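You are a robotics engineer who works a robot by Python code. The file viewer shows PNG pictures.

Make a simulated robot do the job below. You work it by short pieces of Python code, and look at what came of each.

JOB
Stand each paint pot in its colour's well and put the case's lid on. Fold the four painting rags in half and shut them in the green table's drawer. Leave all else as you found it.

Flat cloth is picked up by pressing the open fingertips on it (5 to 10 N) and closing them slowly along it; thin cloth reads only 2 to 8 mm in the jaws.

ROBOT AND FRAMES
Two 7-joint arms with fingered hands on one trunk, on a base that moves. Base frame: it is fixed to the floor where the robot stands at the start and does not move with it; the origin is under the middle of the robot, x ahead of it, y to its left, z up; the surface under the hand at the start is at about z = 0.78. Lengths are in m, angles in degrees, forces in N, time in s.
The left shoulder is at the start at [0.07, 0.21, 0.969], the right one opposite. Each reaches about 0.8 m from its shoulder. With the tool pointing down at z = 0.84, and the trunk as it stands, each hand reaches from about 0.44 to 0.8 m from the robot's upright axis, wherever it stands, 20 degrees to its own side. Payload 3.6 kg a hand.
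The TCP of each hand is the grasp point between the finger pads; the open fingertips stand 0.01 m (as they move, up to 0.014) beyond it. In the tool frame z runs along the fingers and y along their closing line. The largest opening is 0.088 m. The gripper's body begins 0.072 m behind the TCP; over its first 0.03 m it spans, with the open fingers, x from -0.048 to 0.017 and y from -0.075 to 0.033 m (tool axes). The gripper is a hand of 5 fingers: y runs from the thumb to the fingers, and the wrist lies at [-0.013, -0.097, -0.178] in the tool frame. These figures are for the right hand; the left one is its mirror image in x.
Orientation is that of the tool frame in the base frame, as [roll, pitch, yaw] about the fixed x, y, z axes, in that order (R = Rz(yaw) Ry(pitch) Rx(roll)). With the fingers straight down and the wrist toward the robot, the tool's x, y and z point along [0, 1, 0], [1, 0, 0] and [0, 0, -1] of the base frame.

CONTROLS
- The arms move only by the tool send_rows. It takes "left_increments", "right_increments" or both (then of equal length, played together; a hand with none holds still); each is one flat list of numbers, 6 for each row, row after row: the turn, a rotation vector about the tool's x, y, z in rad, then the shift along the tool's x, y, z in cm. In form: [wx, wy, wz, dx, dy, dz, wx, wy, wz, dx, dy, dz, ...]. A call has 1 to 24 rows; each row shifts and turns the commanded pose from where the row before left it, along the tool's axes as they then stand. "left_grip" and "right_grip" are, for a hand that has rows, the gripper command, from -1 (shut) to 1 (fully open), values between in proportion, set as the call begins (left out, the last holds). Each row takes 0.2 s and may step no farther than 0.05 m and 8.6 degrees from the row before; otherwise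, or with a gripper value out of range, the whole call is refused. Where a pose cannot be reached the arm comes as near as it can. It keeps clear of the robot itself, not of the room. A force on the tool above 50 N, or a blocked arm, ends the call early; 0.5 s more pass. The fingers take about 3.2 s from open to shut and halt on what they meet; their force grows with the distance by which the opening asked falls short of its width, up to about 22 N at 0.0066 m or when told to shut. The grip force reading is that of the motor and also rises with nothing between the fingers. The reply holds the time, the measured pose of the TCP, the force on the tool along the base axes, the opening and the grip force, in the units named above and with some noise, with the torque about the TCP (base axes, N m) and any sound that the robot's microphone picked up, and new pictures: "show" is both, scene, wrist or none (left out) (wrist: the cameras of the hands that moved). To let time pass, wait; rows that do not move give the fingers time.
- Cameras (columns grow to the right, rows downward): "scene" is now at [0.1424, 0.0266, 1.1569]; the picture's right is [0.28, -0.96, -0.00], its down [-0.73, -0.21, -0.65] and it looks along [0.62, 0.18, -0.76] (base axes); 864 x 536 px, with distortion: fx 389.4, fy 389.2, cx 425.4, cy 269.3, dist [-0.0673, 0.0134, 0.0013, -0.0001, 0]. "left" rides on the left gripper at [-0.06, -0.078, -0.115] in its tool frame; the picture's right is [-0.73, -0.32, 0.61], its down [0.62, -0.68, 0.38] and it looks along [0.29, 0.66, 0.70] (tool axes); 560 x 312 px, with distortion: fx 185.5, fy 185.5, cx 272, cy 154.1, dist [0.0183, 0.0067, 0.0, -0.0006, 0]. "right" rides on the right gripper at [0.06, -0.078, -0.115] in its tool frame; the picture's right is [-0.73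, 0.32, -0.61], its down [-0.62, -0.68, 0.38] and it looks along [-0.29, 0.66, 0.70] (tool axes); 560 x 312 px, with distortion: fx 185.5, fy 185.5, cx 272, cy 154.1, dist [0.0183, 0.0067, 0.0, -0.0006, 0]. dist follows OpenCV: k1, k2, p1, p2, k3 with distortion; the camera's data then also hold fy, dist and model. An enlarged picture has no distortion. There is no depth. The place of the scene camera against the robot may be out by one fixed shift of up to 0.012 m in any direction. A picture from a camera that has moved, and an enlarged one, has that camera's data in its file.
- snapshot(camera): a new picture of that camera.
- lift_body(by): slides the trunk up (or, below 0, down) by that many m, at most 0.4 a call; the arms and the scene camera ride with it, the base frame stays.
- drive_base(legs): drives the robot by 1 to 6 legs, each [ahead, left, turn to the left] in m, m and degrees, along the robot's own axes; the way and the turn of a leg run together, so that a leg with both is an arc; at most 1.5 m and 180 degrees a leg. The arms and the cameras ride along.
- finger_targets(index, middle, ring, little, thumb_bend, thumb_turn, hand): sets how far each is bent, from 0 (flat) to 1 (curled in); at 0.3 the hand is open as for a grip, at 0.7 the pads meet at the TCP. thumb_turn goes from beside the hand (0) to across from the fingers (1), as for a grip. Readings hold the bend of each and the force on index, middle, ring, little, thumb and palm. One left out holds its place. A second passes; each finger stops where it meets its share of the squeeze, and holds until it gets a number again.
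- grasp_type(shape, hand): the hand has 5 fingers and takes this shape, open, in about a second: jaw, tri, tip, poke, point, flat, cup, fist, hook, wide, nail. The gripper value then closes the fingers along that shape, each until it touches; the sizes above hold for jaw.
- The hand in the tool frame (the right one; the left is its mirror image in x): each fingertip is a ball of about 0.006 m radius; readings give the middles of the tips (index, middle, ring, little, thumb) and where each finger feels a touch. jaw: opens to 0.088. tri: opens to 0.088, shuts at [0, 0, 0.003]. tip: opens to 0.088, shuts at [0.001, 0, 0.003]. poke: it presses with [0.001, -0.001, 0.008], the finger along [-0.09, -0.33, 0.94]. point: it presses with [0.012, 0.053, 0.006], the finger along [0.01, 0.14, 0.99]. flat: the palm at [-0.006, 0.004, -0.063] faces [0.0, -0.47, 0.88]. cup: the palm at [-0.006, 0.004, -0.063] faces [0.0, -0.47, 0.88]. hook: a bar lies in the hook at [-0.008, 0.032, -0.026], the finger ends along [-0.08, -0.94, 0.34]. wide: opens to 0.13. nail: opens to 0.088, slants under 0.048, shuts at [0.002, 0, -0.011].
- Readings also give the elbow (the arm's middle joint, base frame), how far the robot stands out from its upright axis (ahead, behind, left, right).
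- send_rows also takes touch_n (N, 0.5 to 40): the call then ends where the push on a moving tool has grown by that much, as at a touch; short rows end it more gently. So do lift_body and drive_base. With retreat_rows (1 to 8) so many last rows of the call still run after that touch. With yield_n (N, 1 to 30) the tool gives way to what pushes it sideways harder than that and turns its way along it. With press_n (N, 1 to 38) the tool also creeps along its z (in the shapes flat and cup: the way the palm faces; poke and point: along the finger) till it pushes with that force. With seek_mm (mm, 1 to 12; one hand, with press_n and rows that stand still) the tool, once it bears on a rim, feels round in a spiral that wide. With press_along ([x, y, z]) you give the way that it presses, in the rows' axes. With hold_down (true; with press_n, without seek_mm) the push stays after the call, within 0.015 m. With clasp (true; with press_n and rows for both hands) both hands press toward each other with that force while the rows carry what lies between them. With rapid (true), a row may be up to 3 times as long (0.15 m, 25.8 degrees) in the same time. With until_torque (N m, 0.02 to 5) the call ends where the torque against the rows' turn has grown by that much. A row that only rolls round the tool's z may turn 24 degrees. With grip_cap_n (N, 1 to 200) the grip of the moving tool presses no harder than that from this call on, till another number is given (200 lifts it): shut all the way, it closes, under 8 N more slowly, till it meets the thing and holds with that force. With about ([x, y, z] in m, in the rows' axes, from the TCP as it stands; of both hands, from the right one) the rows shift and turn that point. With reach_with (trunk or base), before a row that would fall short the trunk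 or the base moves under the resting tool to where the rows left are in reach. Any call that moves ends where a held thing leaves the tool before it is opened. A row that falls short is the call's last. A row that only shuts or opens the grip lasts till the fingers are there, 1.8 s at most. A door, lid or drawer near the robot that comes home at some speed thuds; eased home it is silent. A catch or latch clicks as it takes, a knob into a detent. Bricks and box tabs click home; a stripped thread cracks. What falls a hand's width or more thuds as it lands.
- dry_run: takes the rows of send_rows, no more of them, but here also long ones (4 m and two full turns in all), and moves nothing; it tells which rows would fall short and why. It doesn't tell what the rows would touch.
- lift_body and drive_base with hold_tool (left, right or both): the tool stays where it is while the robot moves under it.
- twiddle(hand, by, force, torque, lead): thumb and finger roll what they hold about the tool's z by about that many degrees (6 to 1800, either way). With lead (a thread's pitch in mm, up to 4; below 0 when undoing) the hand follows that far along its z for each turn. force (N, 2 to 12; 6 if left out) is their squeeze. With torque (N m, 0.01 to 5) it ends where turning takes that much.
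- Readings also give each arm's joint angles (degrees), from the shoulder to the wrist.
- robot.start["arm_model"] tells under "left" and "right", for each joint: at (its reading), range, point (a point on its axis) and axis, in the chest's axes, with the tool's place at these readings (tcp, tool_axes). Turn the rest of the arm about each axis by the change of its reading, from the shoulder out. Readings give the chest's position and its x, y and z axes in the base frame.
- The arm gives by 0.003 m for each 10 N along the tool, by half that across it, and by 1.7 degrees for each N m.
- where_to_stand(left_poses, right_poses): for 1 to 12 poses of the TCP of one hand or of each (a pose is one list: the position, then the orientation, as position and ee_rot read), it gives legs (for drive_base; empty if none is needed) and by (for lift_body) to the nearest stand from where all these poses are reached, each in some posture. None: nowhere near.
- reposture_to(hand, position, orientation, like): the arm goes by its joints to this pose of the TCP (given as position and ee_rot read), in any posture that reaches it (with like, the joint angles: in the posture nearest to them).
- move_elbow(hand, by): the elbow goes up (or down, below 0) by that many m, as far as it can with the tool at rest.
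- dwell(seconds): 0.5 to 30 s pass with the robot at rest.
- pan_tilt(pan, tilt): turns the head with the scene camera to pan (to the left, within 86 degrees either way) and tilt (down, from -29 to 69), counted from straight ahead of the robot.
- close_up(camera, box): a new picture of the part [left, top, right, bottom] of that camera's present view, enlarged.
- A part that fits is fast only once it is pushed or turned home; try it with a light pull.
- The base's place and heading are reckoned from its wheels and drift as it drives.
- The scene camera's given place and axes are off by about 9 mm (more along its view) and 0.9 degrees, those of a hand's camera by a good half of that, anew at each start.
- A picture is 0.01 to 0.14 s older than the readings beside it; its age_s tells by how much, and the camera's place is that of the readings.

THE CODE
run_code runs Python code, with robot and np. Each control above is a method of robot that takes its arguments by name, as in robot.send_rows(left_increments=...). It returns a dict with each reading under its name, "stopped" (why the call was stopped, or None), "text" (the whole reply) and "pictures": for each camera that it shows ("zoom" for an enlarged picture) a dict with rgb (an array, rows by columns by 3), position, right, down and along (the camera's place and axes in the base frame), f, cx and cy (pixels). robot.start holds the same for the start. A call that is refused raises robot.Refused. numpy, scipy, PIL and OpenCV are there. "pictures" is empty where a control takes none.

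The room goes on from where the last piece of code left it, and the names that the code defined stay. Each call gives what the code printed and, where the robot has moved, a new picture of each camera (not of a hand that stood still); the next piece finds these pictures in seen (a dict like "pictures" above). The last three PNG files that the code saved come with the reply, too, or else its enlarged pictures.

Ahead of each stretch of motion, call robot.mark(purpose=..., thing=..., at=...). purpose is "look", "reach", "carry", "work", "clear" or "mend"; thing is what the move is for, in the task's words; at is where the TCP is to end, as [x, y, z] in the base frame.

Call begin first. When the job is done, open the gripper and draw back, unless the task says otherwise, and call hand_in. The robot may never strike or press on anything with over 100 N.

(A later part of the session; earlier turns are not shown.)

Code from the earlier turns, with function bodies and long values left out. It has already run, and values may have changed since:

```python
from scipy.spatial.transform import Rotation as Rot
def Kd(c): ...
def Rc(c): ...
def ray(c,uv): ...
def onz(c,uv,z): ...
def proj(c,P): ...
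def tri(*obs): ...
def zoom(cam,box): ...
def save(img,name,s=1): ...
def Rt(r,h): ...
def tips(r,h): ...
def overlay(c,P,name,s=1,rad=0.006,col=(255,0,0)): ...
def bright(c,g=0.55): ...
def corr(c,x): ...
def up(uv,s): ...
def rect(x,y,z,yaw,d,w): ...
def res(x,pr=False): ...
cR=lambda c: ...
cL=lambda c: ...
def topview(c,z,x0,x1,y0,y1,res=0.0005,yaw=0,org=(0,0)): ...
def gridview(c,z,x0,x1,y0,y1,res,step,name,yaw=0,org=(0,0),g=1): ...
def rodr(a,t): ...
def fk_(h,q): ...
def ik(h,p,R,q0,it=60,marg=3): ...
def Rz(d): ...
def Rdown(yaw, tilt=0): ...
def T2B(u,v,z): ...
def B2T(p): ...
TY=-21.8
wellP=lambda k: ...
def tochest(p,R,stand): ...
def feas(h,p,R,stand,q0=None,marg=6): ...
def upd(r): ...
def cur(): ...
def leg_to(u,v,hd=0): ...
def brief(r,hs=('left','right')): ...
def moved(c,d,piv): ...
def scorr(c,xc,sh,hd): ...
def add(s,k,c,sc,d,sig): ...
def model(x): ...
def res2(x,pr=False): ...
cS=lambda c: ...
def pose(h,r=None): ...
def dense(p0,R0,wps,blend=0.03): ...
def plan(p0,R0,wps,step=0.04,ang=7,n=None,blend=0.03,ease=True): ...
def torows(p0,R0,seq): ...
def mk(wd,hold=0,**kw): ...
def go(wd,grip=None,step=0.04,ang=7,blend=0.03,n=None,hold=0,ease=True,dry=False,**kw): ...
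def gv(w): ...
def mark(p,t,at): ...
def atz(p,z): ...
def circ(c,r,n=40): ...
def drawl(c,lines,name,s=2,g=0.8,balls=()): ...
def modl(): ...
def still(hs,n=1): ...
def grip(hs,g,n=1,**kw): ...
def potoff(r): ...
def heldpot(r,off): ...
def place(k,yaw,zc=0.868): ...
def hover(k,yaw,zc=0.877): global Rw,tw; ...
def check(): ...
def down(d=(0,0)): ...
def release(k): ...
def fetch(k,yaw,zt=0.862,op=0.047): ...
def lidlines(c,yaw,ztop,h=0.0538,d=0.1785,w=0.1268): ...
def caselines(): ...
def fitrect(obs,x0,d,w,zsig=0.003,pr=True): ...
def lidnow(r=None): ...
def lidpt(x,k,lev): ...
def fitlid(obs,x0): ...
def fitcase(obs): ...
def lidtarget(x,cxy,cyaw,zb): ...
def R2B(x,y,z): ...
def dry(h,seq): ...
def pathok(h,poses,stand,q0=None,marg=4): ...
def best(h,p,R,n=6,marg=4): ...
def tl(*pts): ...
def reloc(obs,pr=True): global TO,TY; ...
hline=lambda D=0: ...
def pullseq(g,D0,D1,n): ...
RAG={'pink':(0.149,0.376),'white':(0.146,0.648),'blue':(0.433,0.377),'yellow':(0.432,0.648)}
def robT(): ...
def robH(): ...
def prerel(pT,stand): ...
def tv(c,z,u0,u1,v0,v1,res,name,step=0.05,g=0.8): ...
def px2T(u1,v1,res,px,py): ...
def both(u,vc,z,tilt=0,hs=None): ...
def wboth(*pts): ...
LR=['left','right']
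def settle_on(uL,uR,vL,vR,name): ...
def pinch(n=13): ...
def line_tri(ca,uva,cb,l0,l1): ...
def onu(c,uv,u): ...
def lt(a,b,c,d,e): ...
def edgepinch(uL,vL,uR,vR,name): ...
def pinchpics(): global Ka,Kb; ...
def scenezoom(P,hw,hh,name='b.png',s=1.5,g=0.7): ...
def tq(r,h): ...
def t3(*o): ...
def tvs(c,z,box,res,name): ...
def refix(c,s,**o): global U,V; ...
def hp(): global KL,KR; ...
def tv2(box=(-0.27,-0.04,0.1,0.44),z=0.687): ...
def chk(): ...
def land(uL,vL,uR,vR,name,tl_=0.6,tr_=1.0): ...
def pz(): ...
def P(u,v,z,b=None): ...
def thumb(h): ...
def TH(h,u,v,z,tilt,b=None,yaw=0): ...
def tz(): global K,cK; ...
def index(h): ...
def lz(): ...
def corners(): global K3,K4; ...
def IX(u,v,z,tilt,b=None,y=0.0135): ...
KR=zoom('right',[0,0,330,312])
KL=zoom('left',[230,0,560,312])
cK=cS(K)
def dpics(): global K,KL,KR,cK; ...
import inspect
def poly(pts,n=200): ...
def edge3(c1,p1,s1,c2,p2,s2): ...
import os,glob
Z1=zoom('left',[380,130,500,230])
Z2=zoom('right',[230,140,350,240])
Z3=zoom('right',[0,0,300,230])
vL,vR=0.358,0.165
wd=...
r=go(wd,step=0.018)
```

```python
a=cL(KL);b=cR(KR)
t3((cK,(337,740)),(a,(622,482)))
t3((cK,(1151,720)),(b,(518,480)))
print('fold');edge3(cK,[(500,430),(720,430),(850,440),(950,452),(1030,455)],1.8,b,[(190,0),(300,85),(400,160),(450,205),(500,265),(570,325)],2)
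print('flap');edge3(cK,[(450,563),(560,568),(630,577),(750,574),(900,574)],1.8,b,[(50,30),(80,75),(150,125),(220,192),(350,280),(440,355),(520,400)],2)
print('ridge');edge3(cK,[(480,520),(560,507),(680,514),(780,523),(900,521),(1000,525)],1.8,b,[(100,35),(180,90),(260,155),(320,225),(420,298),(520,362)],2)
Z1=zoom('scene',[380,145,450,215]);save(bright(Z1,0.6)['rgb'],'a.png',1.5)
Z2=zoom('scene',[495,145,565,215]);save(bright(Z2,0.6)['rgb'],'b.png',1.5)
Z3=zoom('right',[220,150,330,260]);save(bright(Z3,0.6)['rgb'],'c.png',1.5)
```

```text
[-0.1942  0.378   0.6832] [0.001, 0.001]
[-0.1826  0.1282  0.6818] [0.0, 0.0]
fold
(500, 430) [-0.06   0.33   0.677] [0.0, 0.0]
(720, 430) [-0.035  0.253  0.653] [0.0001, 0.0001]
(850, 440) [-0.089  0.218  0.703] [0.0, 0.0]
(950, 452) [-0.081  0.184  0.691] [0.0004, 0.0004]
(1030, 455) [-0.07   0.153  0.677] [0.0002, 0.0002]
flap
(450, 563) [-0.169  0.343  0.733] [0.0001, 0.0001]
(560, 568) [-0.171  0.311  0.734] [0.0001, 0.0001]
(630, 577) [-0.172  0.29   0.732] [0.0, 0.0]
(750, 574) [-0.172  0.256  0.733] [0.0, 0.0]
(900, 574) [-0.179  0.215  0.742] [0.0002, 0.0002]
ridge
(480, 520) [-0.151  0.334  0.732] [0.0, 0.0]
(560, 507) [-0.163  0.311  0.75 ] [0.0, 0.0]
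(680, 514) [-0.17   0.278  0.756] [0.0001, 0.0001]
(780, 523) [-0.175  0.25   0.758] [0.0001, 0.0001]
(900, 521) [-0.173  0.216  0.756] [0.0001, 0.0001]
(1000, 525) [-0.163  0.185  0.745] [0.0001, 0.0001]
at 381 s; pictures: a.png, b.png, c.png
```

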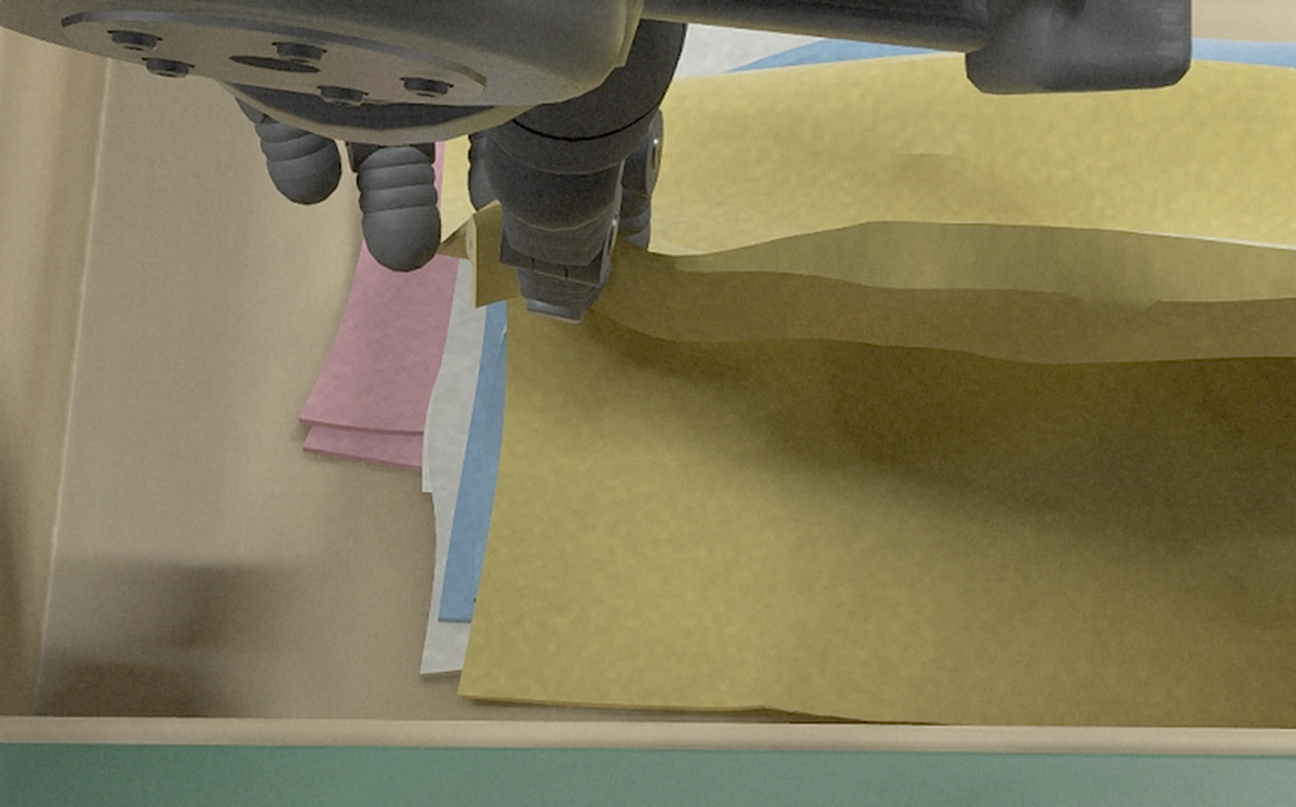

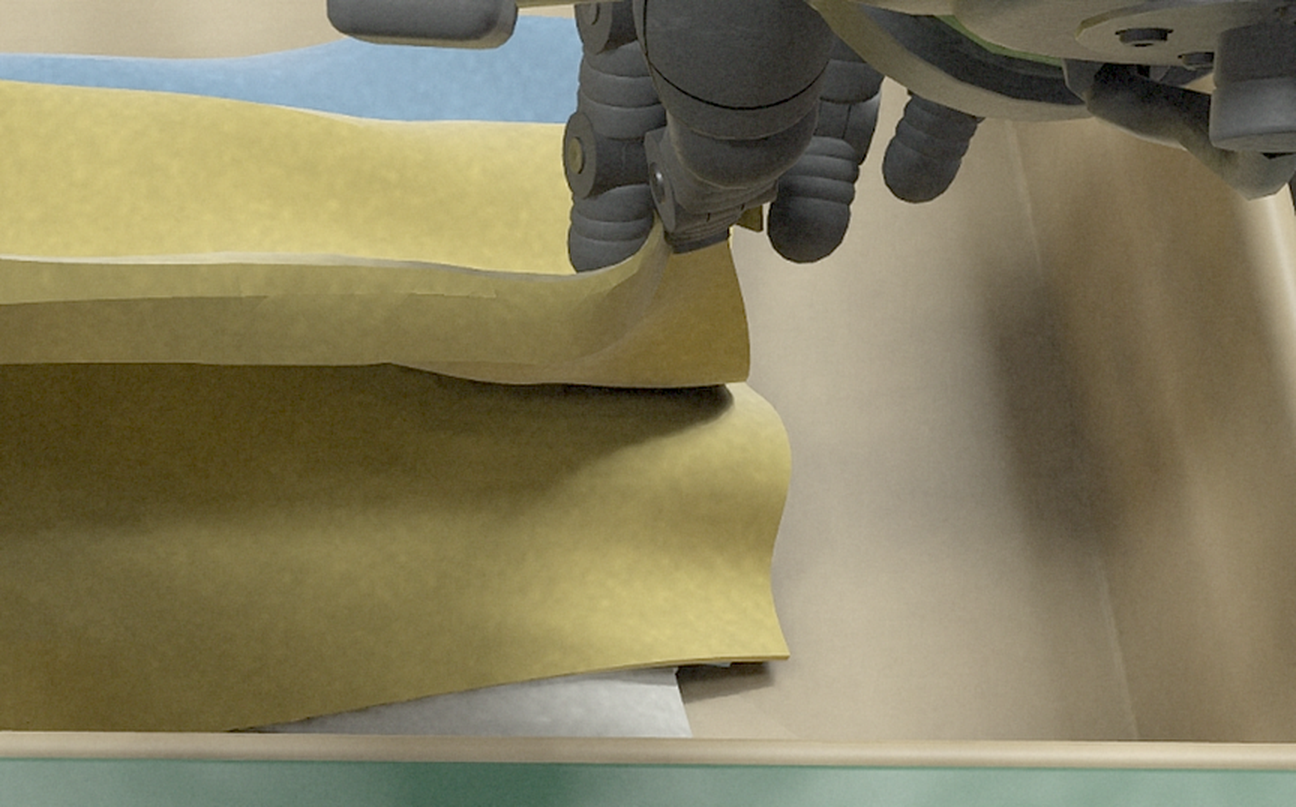

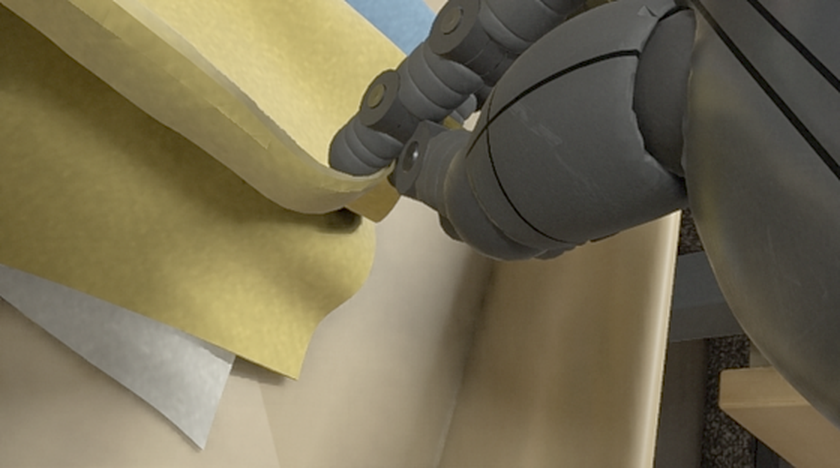

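```python
wd={'left':[P(-0.180,0.361,0.729,0.008),P(-0.183,0.361,0.716,0.006),P(-0.168,0.361,0.711)],
    'right':[P(-0.182,0.164,0.733,0.008),P(-0.185,0.164,0.721,0.006),P(-0.172,0.164,0.717)]}
print(go(wd,step=0.01,dry=True)[:40])
mark('work','yellow rag',T2B(-0.168,0.361,0.711))
r=go(wd,step=0.01)
brief(r,LR)
dpics()
```

```text
every row is in reach
left fingertips at
t 382.9 stopped None base [-0.0834, 0.4506, -22.5] chest [-0.078, 0.4483, 1.0496]
  left T [-0.1691  0.3605  0.7105] rot [180.0, 0.4, 67.3] F [-2.0, -4.8, 1.1] w 0.0025 g 20.0 ff [0.0, 0.0, 0.1, 0.0, 0.1, 0.1] q [91.3, 19.7, -121.7, 94.3, 44.5, -56.2, 99.5]
  right T [-0.1725  0.164   0.717 ] rot [179.8, 0.1, 67.5] F [1.7, 4.8, 0.0] w 0.0 g 19.5 ff [0.0, 0.0, 0.0, 0.1, 0.0, 0.1] q [93.9, 37.4, -124.2, 102.8, -139.8, 51.0, -87.1]
at 383 s; pictures: scene, right, left, a.png, b.png, c.png
```

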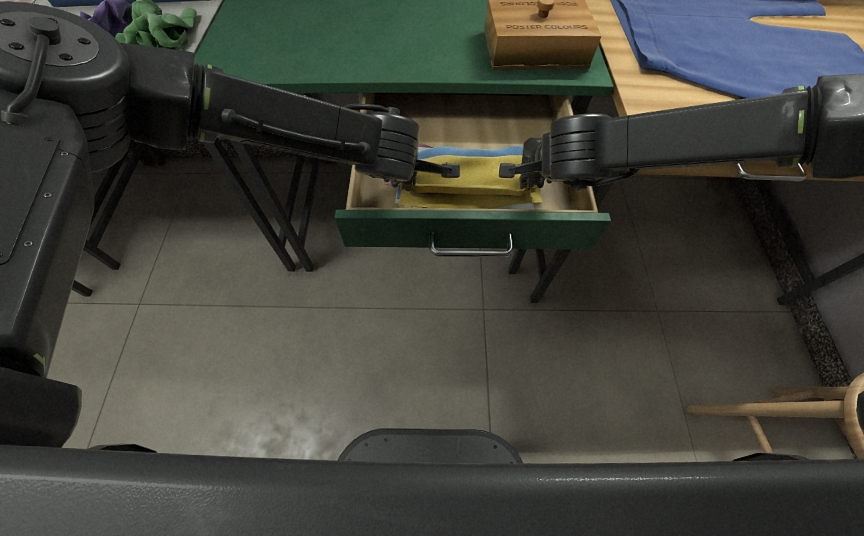

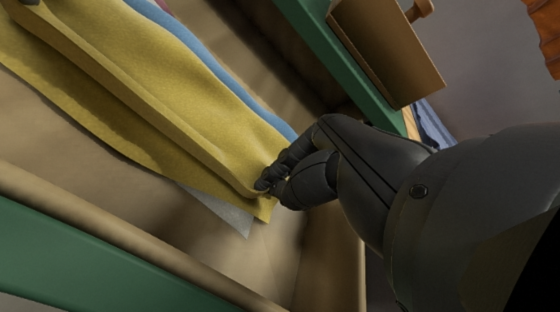

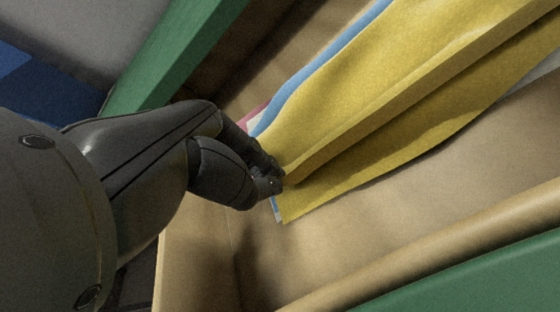

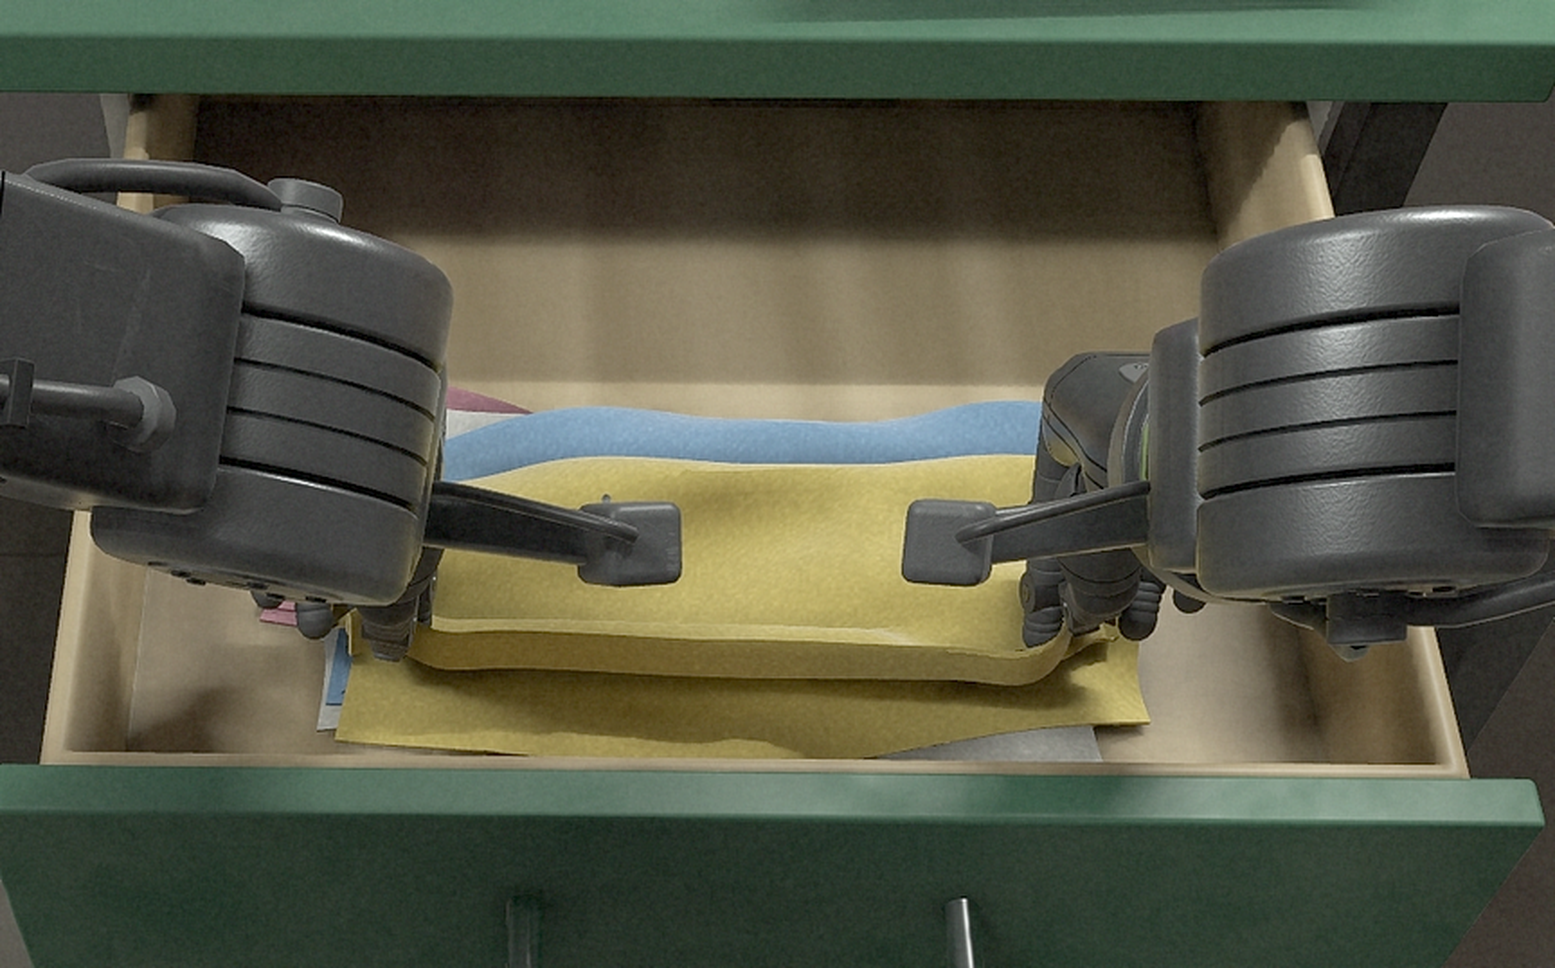

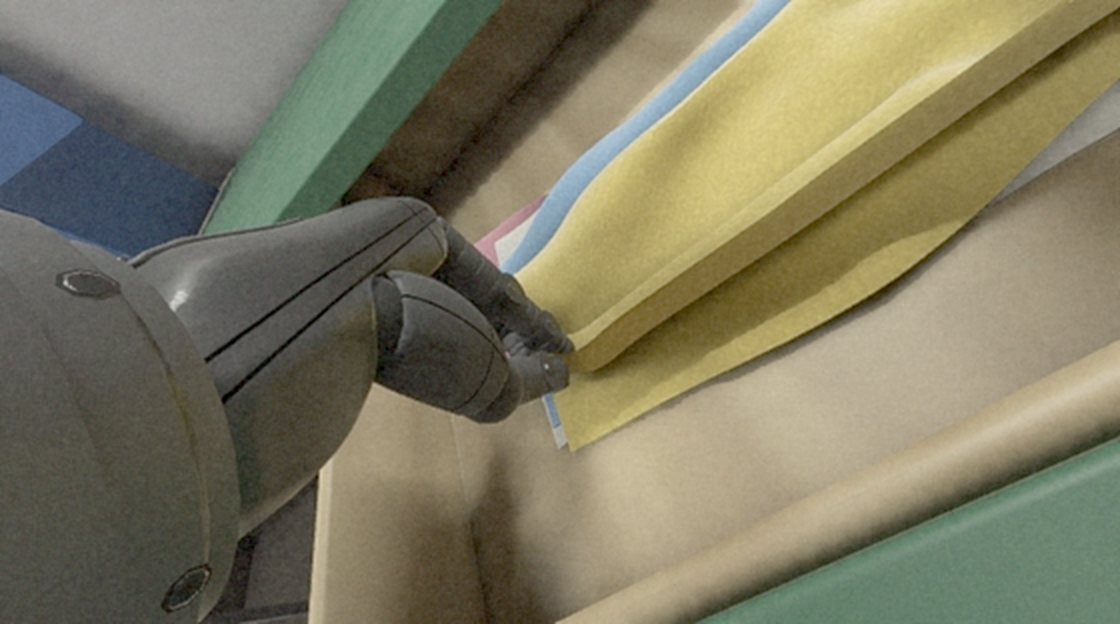

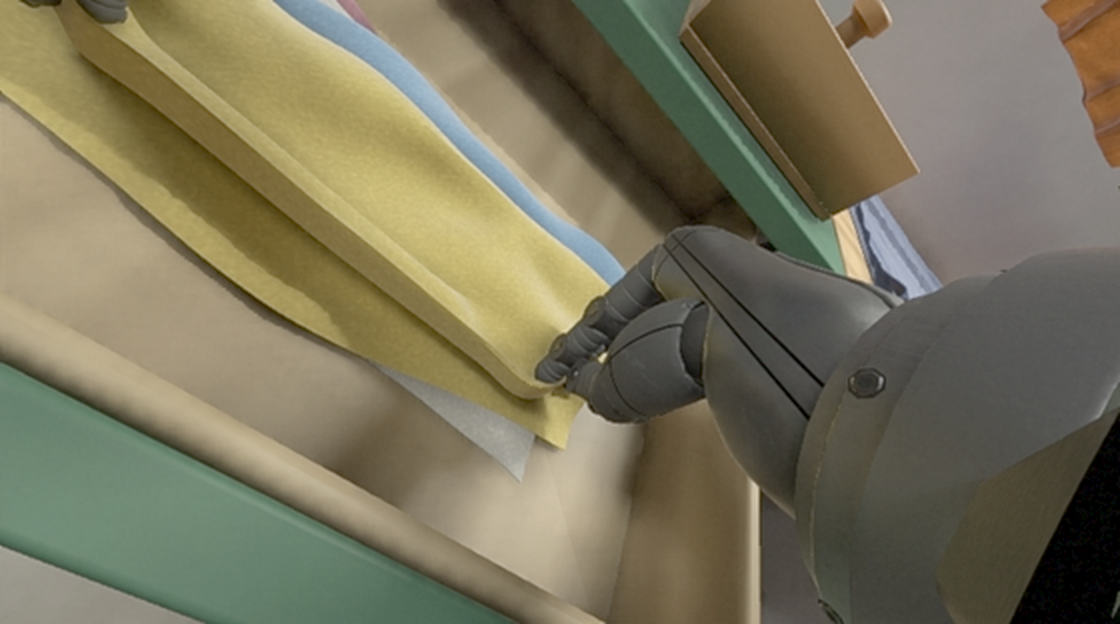

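```python
a=cL(KL);b=cR(KR)
t3((cK,(337,740)),(a,(571,451)))
t3((cK,(1151,722)),(b,(565,450)))
print('flap');edge3(cK,[(450,670),(560,670),(700,675),(850,680),(1000,684)],1.8,b,[(65,20),(85,55),(140,97),(250,180),(400,305),(480,365),(520,398)],2)
print('ridge');edge3(cK,[(450,632),(560,632),(700,638),(850,642),(1000,650)],1.8,b,[(90,25),(130,47),(200,108),(280,168),(400,270),(480,330),(530,385)],2)
print('lower edge');edge3(cK,[(420,745),(500,752),(900,754),(1000,737),(1080,725)],1.8,b,[(0,95),(100,170),(200,255),(280,315),(370,358),(480,408),(565,450)],2)
print('fold',[np.round(B2T(onz(cK,up(uv,1.8),0.705)),3) for uv in [(450,480),(600,457),(780,463),(1020,455)]])
```

```text
[-0.1929  0.378   0.6824] [0.0011, 0.0011]
[-0.1821  0.1274  0.6815] [0.0007, 0.0007]
flap
(450, 670) [-0.172  0.343  0.689] [0.0, 0.0]
(560, 670) [-0.174  0.31   0.692] [0.0, 0.0]
(700, 675) [-0.176  0.267  0.693] [0.0, 0.0]
(850, 680) [-0.18   0.222  0.697] [0.0001, 0.0001]
(1000, 684) [-0.18   0.177  0.696] [0.0003, 0.0003]
ridge
(450, 632) [-0.166  0.343  0.7  ] [0.0, 0.0]
(560, 632) [-0.175  0.31   0.711] [0.0, 0.0]
(700, 638) [-0.172  0.268  0.705] [0.0001, 0.0001]
(850, 642) [-0.175  0.224  0.708] [0.0002, 0.0002]
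(1000, 650) [-0.182  0.18   0.713] [0.0001, 0.0001]
lower edge
(420, 745) [-0.195  0.352  0.682] [0.0001, 0.0001]
(500, 752) [-0.196  0.328  0.68 ] [0.0, 0.0]
(900, 754) [-0.192  0.204  0.676] [0.0003, 0.0003]
(1000, 737) [-0.189  0.174  0.681] [0.0003, 0.0003]
(1080, 725) [-0.186  0.151  0.684] [0.0001, 0.0001]
fold [array([-0.109,  0.345,  0.705]), array([-0.099,  0.297,  0.705]), array([-0.101,  0.241,  0.705]), array([-0.096,  0.165,  0.705])]
at 383 s; pictures: none, as the robot has not moved
```

```python
mark('clear','yellow rag',T2B(-0.165,0.361,0.79))
r=go({'left':[P(-0.168,0.360,0.706)],'right':[P(-0.171,0.165,0.712)]},grip=gv(0.034),n=2,hold=4)
brief(r,LR)
wd={'left':[P(-0.166,0.361,0.745),P(-0.155,0.37,0.80)],'right':[P(-0.168,0.164,0.75),P(-0.155,0.155,0.80)]}
r=go(wd,step=0.018)
brief(r,LR)
dpics()
```

```text
t 385.2 stopped None base [-0.0834, 0.4506, -22.5] chest [-0.078, 0.4483, 1.0496]
  left T [-0.1673  0.3609  0.7061] rot [-180.0, -0.1, 67.3] F [-0.4, -0.3, 0.6] w 0.0332 g 0.0 ff [0.0, 0.0, 0.0, 0.0, 0.1, 0.0] q [90.8, 19.2, -121.8, 93.3, 44.4, -56.2, 99.1]
  right T [-0.1697  0.1644  0.7114] rot [-179.7, 0.1, 66.9] F [0.0, -0.1, 0.3] w 0.0357 g 0.1 ff [0.1, 0.0, 0.1, 0.0, 0.0, 0.0] q [93.1, 36.6, -124.0, 101.2, -139.1, 50.6, -87.4]
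t 387.1 stopped None base [-0.0834, 0.4506, -22.5] chest [-0.0779, 0.4483, 1.0497]
  left T [-0.1555  0.3698  0.8003] rot [-180.0, -0.1, 67.3] F [-0.1, -0.4, 0.2] w 0.033 g 0.0 ff [0.0, 0.0, 0.0, 0.0, 0.1, 0.0] q [102.6, 22.9, -119.1, 98.2, 57.1, -58.4, 90.9]
  right T [-0.1559  0.1554  0.8007] rot [179.8, 0.1, 67.5] F [-0.3, 0.1, 0.2] w 0.0357 g 0.2 ff [0.0, 0.0, 0.0, 0.1, 0.0, 0.0] q [104.4, 40.4, -121.9, 104.8, -125.7, 53.0, -98.2]
at 387 s; pictures: scene, right, left, a.png, b.png, c.png
```

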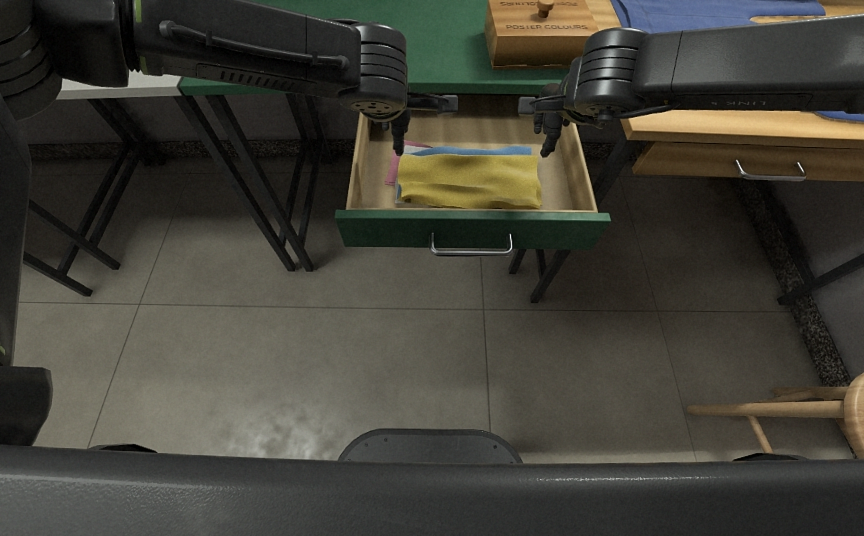

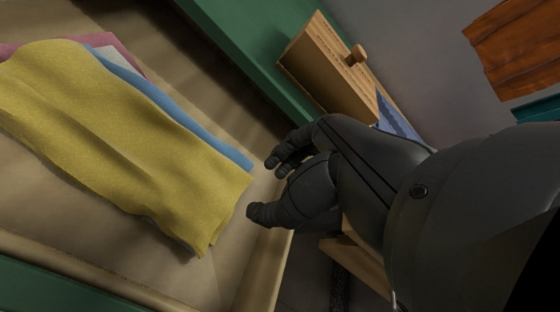

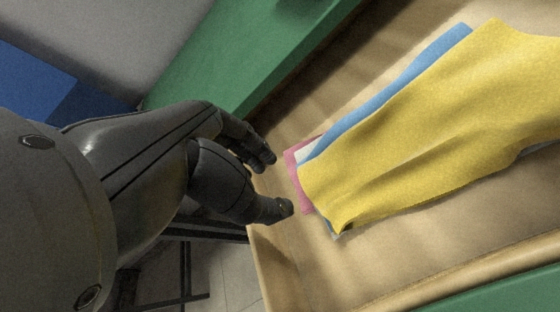

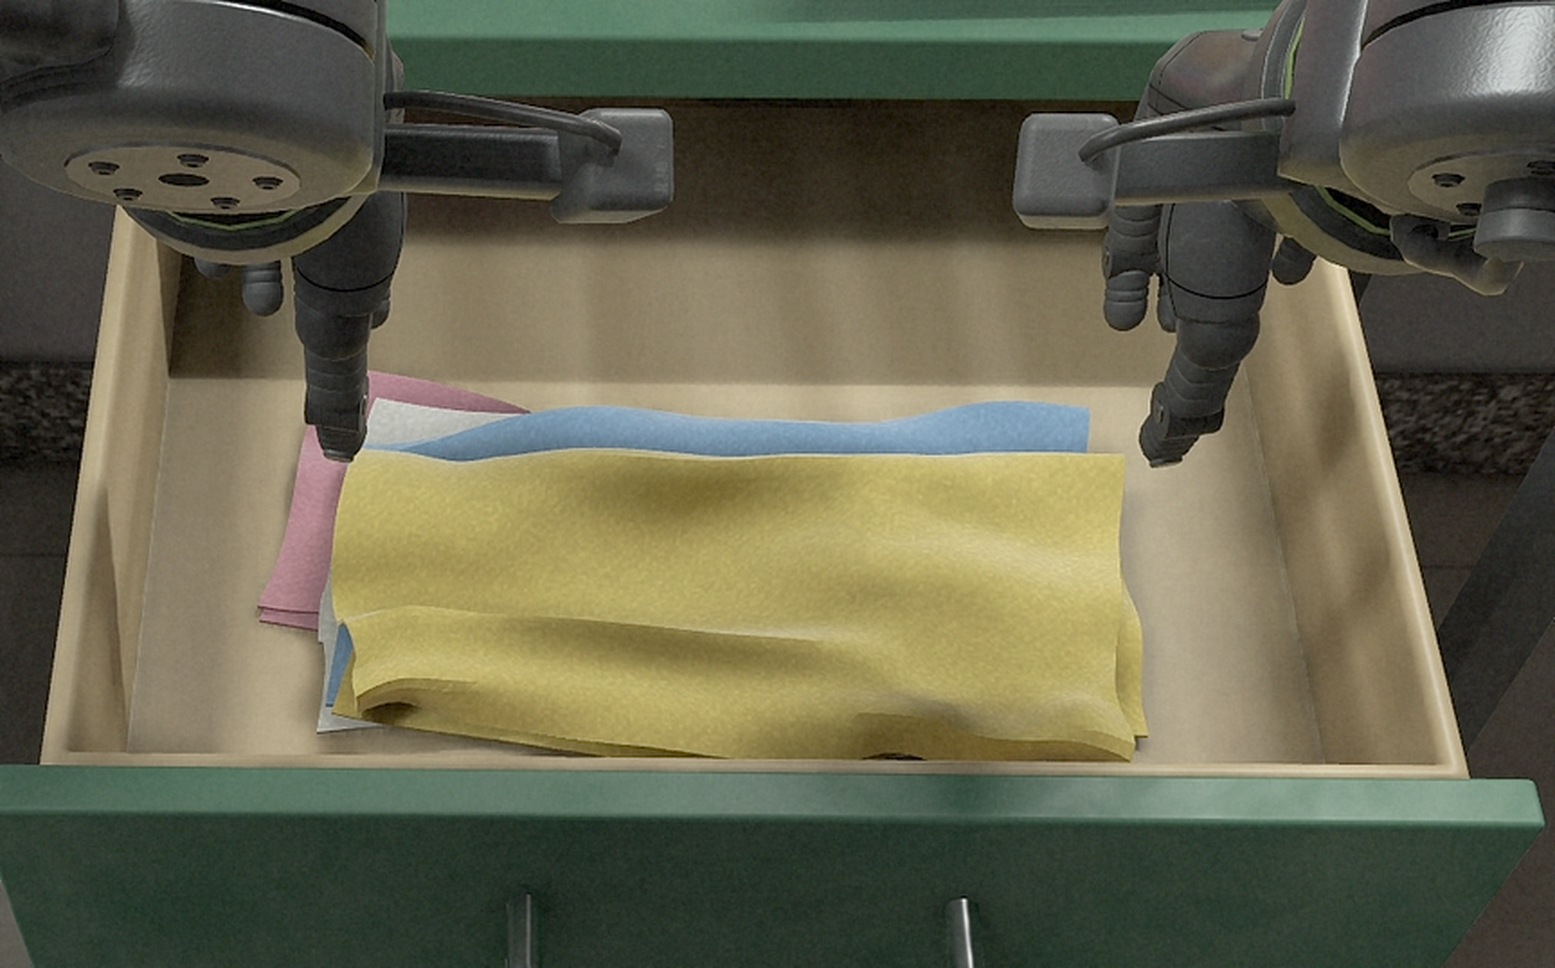

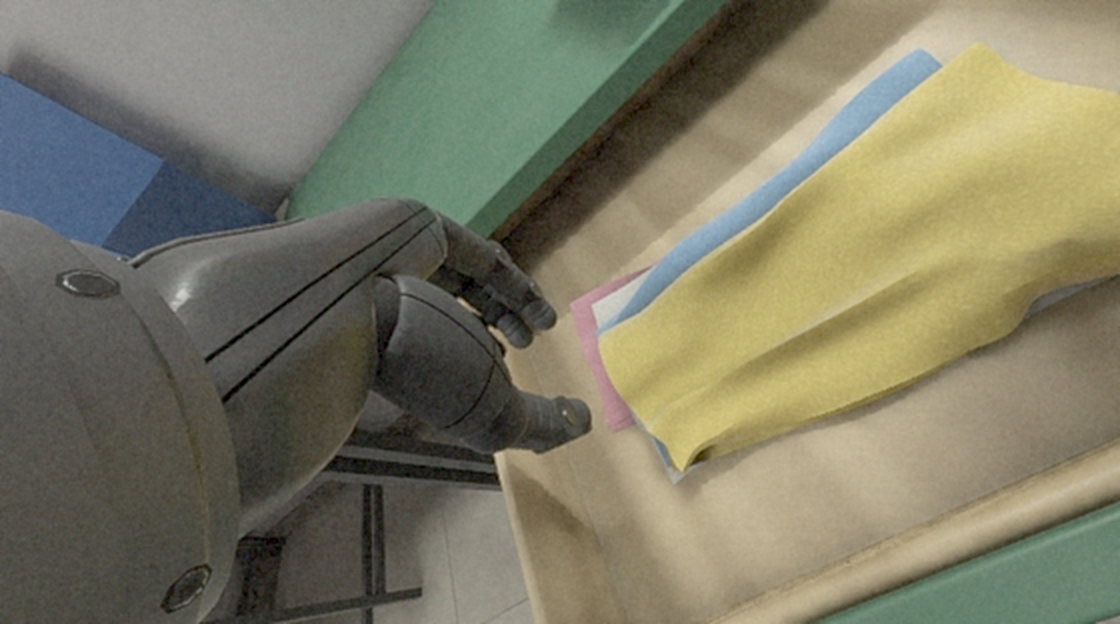

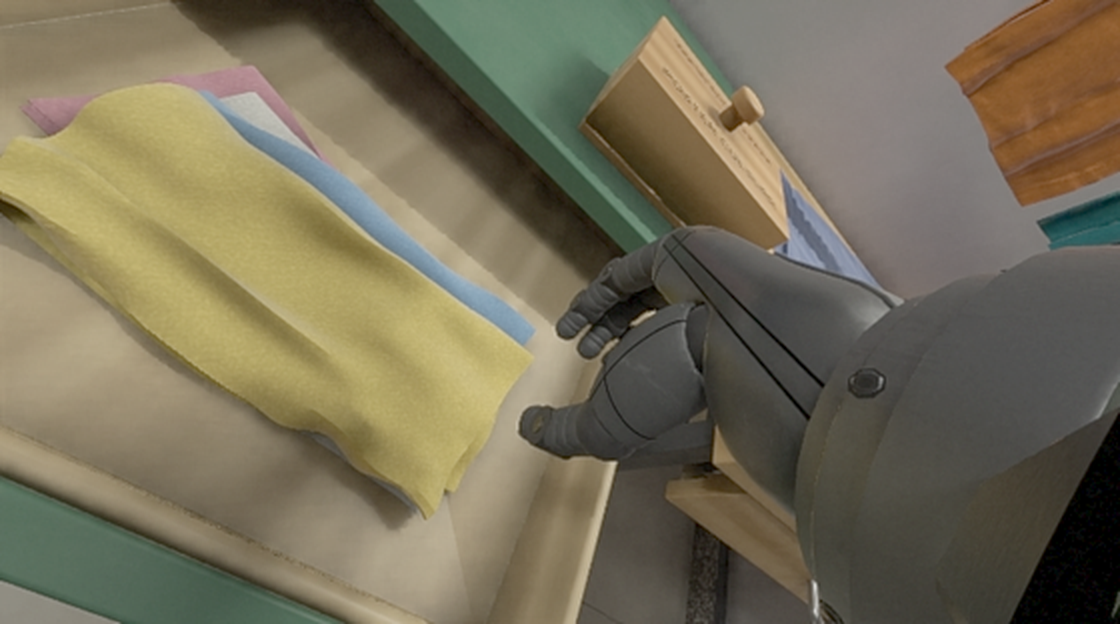

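```python
a=cL(KL);b=cR(KR)
print('L top');t3((cK,(357,703)),(a,(682,470)))
print('R top');t3((cK,(1133,760)),(b,(427,519)))
print('R low');t3((cK,(1147,736)),(b,(452,491)))
print('R fold');t3((cK,(1125,454)),(b,(533,357)))
print('L low',B2T(onz(cK,up((332,714),1.8),0.683)))
print('left edge');edge3(cK,[(357,460),(340,500),(332,560),(337,615),(345,625),(353,660),(356,690)],1.8,b,[(190,87),(160,83),(120,88),(90,100),(65,130),(45,138),(15,138),(0,160)],2)
print('ridge');edge3(cK,[(430,607),(600,620),(750,635),(820,640)],1.8,b,[(15,138),(60,158),(120,195),(190,255),(260,305),(325,355)],2)
Z1=zoom('scene',[380,135,470,215]);save(bright(Z1,0.6)['rgb'],'a.png',1.5)
Z2=zoom('left',[270,130,400,260]);save(bright(Z2,0.6)['rgb'],'b.png',1.8)
Z3=zoom('right',[0,10,150,150]);save(bright(Z3,0.6)['rgb'],'c.png',1.8)
```

```text
L top
[-0.188   0.3719  0.6939] [0.0011, 0.0011]
R top
[-0.2086  0.1408  0.6968] [0.0003, 0.0003]
R low
[-0.188   0.1303  0.6815] [0.0005, 0.0005]
R fold
[-0.0874  0.1291  0.6969] [0.0006, 0.0006]
L low [-0.1845  0.3794  0.683 ]
left edge
(357, 460) [-0.111  0.373  0.715] [0.0, 0.0]
(340, 500) [-0.124  0.378  0.711] [0.0, 0.0]
(332, 560) [-0.139  0.38   0.701] [0.0001, 0.0001]
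(337, 615) [-0.156  0.378  0.695] [0.0, 0.0]
(345, 625) [-0.167  0.375  0.704] [0.0, 0.0]
(353, 660) [-0.174  0.373  0.698] [0.0008, 0.0008]
(356, 690) [-0.175  0.375  0.69 ] [0.0048, 0.0048]
ridge
(430, 607) [-0.163  0.349  0.708] [0.0, 0.0]
(600, 620) [-0.167  0.298  0.708] [0.0, 0.0]
(750, 635) [-0.168  0.252  0.703] [0.0, 0.0]
(820, 640) [-0.171  0.233  0.705] [0.0011, 0.0011]
at 387 s; pictures: a.png, b.png, c.png
```

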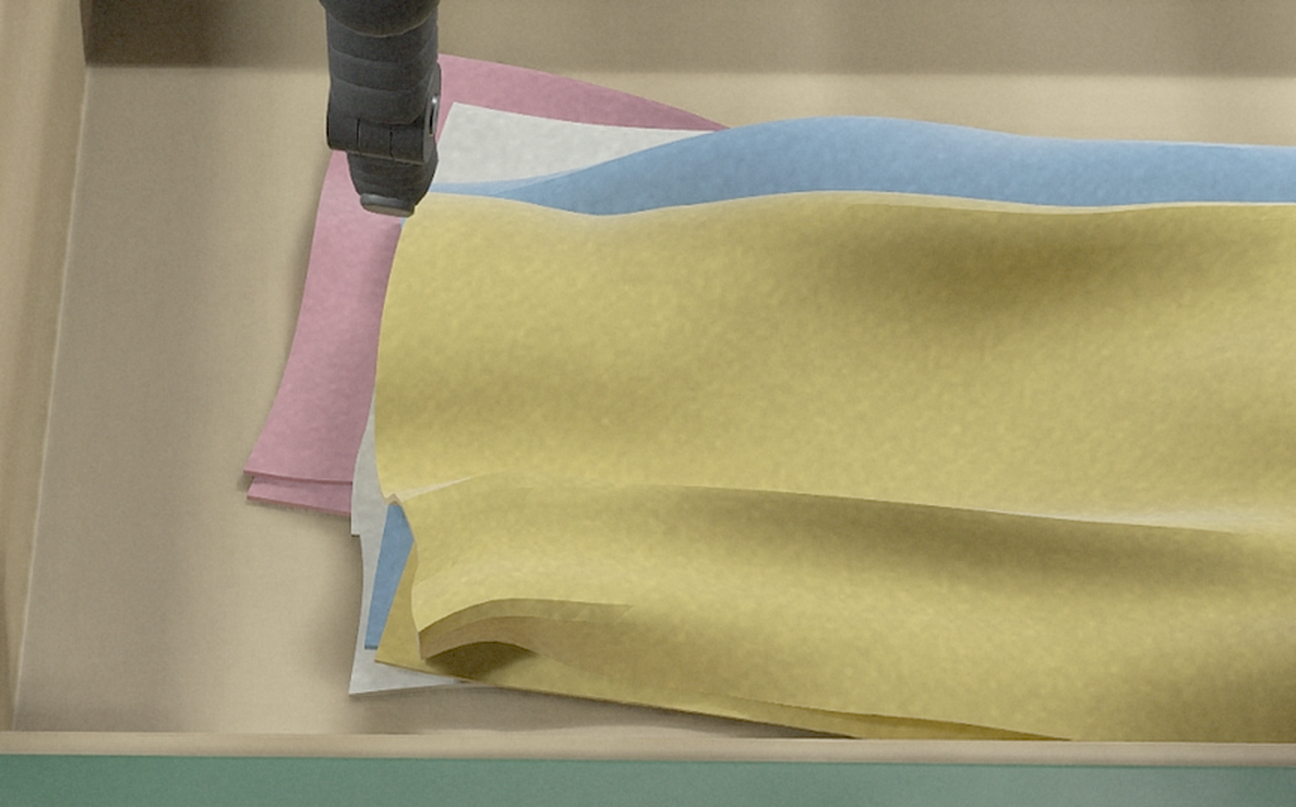

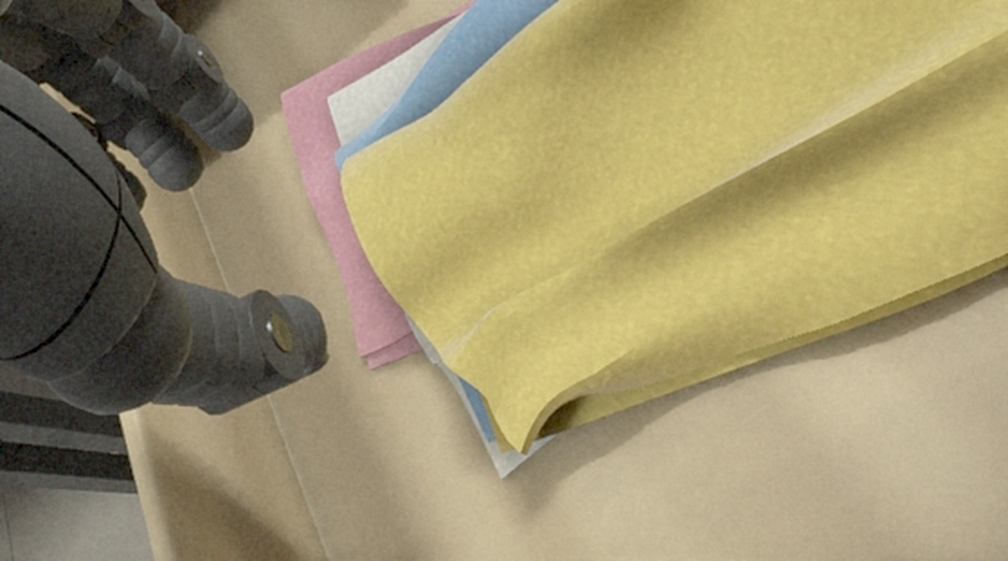

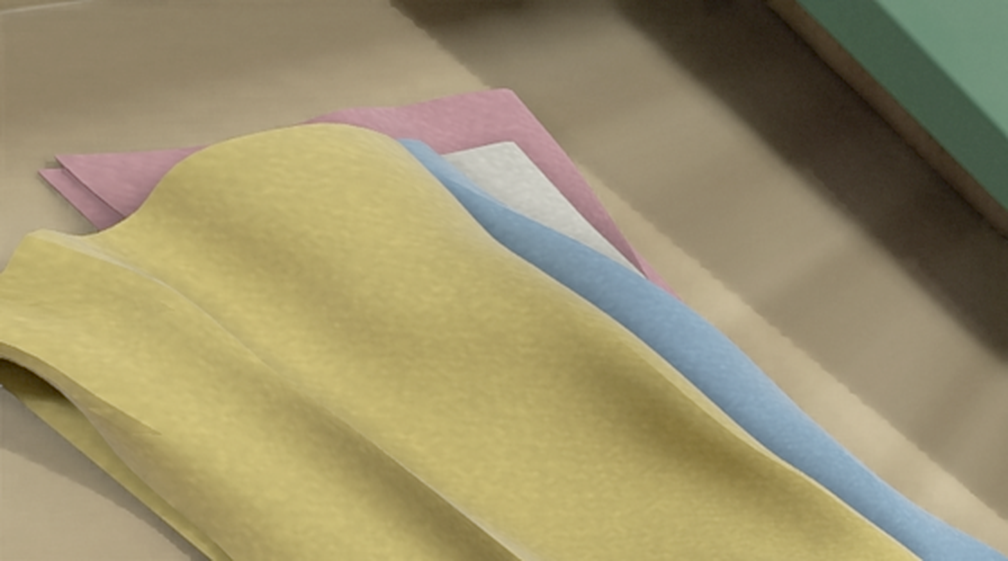

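```python
K5=zoom('scene',[410,215,530,275]);c5=cS(K5);save(bright(K5,0.7)['rgb'],'a.png',1.5)
print(K5['rgb'].shape, robT())
for tilt in (15,22,30,35):
    Rt=Rdown(TY,tilt)
    wd={'left':[(T2B(-0.27,0.28,0.80),Rdown(TY,tilt*0.6)),(T2B(-0.337,0.246,0.77),Rt),(T2B(-0.337,0.246,0.70),Rt)],
        'right':[P(-0.24,0.03,0.88)]}
    print(tilt,go(wd,step=0.03,dry=True))
```

```text
(538, 864, 3) [-0.7329  0.3143  0.    ]
Traceback (most recent call last):
  File "code187", line 7, in <module>
    print(tilt,go(wd,step=0.03,dry=True))
               ~~^^^^^^^^^^^^^^^^^^^^^^^
  File "code14", line 44, in go
    a=mk(wd,hold=hold,step=step,ang=ang,blend=blend,n=n,ease=ease)
  File "code14", line 41, in mk
    ps={h:pose(h) for h in wd};n=kw.pop('n',None) or max(len(plan(*ps[h],wd[h],**kw)) for h in wd)
          ~~~~^^^
  File "code14", line 8, in pose
    r=r or cur();return np.array(r[h+'_position'],float),Rt(r,h)
                                                         ~~^^^^^
TypeError: 'numpy.ndarray' object is not callable
at 387 s; pictures: a.png
```

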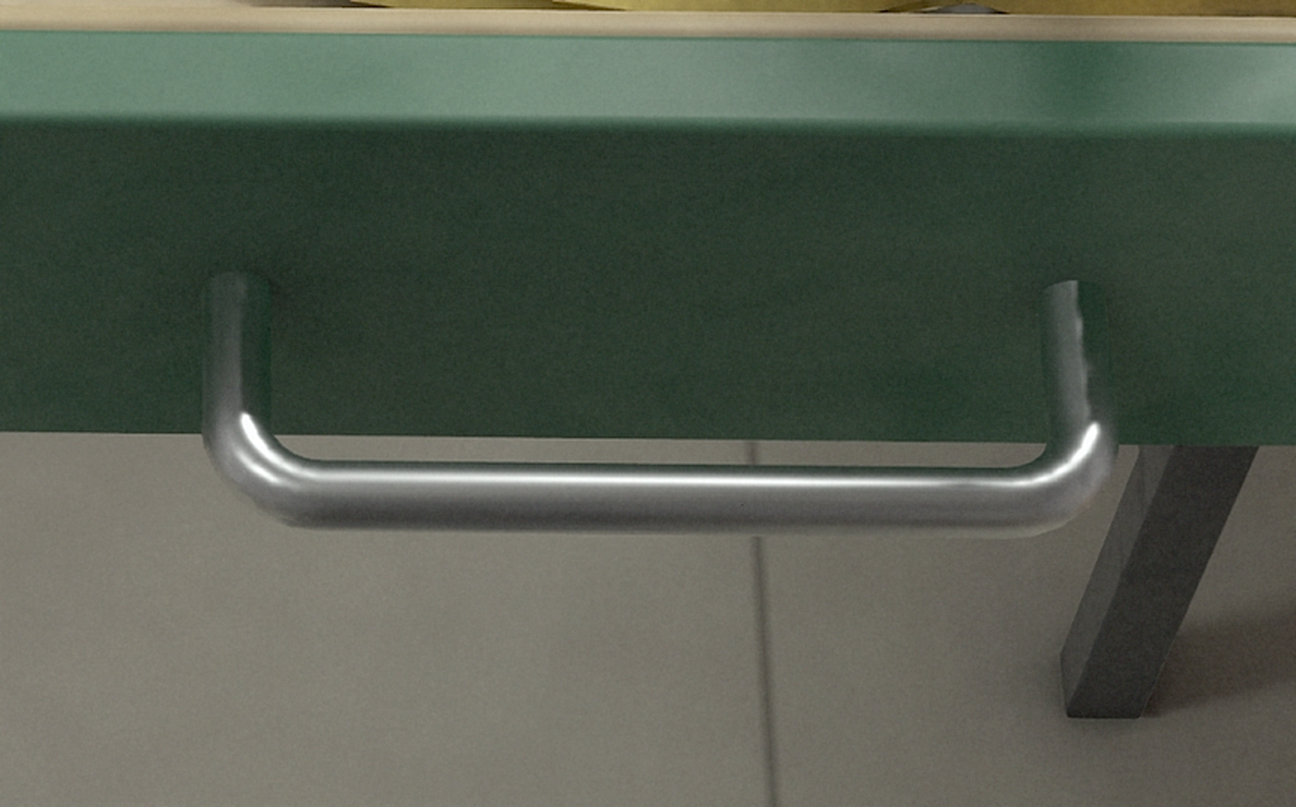

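```python
import linecache,re
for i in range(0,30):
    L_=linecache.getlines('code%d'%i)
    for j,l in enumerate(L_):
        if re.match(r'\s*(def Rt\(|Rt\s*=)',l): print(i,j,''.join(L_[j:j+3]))
print([k for k in cur().keys()])
```

```text
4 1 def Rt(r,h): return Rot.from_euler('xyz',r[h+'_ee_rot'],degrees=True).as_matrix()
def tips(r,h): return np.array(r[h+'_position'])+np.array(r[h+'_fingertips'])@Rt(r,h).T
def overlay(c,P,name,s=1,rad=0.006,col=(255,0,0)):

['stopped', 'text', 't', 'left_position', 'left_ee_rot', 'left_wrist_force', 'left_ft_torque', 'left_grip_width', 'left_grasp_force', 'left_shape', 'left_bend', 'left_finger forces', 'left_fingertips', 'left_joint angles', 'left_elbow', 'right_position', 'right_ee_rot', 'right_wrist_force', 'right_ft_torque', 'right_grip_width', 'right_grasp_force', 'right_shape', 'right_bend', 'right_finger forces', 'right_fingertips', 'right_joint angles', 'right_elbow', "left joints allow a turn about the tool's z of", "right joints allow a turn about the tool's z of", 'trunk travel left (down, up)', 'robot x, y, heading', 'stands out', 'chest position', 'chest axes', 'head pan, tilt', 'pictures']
at 387 s; pictures: none, as the robot has not moved
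```

```python
def Rt(r,h): return Rot.from_euler('xyz',r[h+'_ee_rot'],degrees=True).as_matrix()
print(B2T(onz(c5,up((660,498),1.5),0.711)))
for tilt in (15,22,30,35):
    Rp=Rdown(TY,tilt)
    wd={'left':[(T2B(-0.27,0.28,0.80),Rdown(TY,tilt*0.6)),(T2B(-0.337,0.246,0.77),Rp),(T2B(-0.337,0.246,0.70),Rp)],
        'right':[P(-0.24,0.03,0.88)]}
    print(tilt,go(wd,step=0.03,dry=True))
```

```text
[-0.3051  0.2595  0.711 ]
15 every row is in reach
left fingertips at the last pose, as now bent (base frame): [[0.275, 0.221, 0.702], [0.28, 0.234, 0.702], [0.285, 0.247, 0.705], [0.289, 0.26, 0.716], [0.235, 0.244, 0.69]]
right fingertips at the last pose, as now bent (base frame): [[0.284, -0.007, 0.876], [0.278, -0.021, 0.876], [0.273, -0.033, 0.879], [0.27, -0.045, 0.889], [0.239, 0.007, 0.877]]
22 left hand would fall short: row 8, 9, 10, 11 (row 8: the arm would meet the robot's body; short by 0.006 m and 1.0 degrees; another posture of the arm reaches the last pose; with reach_with the robot looks for a place from which the rows are in reach)
left fingertips at the last pose, as now bent (base frame): [[0.275, 0.221, 0.705], [0.28, 0.234, 0.705], [0.284, 0.248, 0.708], [0.288, 0.26, 0.718], [0.236, 0.243, 0.688]]
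right fingertips at the last pose, as now bent (base frame): [[0.284, -0.007, 0.876], [0.278, -0.021, 0.876], [0.273, -0.033, 0.879], [0.27, -0.045, 0.889], [0.239, 0.007, 0.877]]
30 left hand would fall short: row 8, 9, 10, 11 (row 8: joint 6 at its end (1 is at the shoulder); short by 0.029 m and 5.0 degrees; another posture of the arm reaches the last pose; with reach_with the robot looks for a place from which the rows are in reach)
left fingertips at the last pose, as now bent (base frame): [[0.274, 0.222, 0.708], [0.279, 0.235, 0.708], [0.283, 0.248, 0.711], [0.285, 0.261, 0.721], [0.238, 0.242, 0.685]]
right fingertips at the last pose, as now bent (base frame): [[0.284, -0.007, 0.876], [0.278, -0.021, 0.876], [0.273, -0.033, 0.879], [0.27, -0.045, 0.889], [0.239, 0.007, 0.877]]
35 left hand would fall short: row 7, 8, 9, 10, 11 (row 7: the arm would meet the robot's body; short by 0.016 m and 3.0 degrees; another posture of the arm reaches the last pose; with reach_with the robot looks for a place from which the rows are in reach)
left fingertips at the last pose, as now bent (base frame): [[0.273, 0.222, 0.709], [0.279, 0.235, 0.709], [0.282, 0.249, 0.713], [0.283, 0.262, 0.722], [0.239, 0.242, 0.683]]
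right fingertips at the last pose, as now bent (base frame): [[0.284, -0.007, 0.876], [0.278, -0.021, 0.876], [0.273, -0.033, 0.879], [0.27, -0.045, 0.889], [0.239, 0.007, 0.877]]
at 387 s; pictures: scene
```

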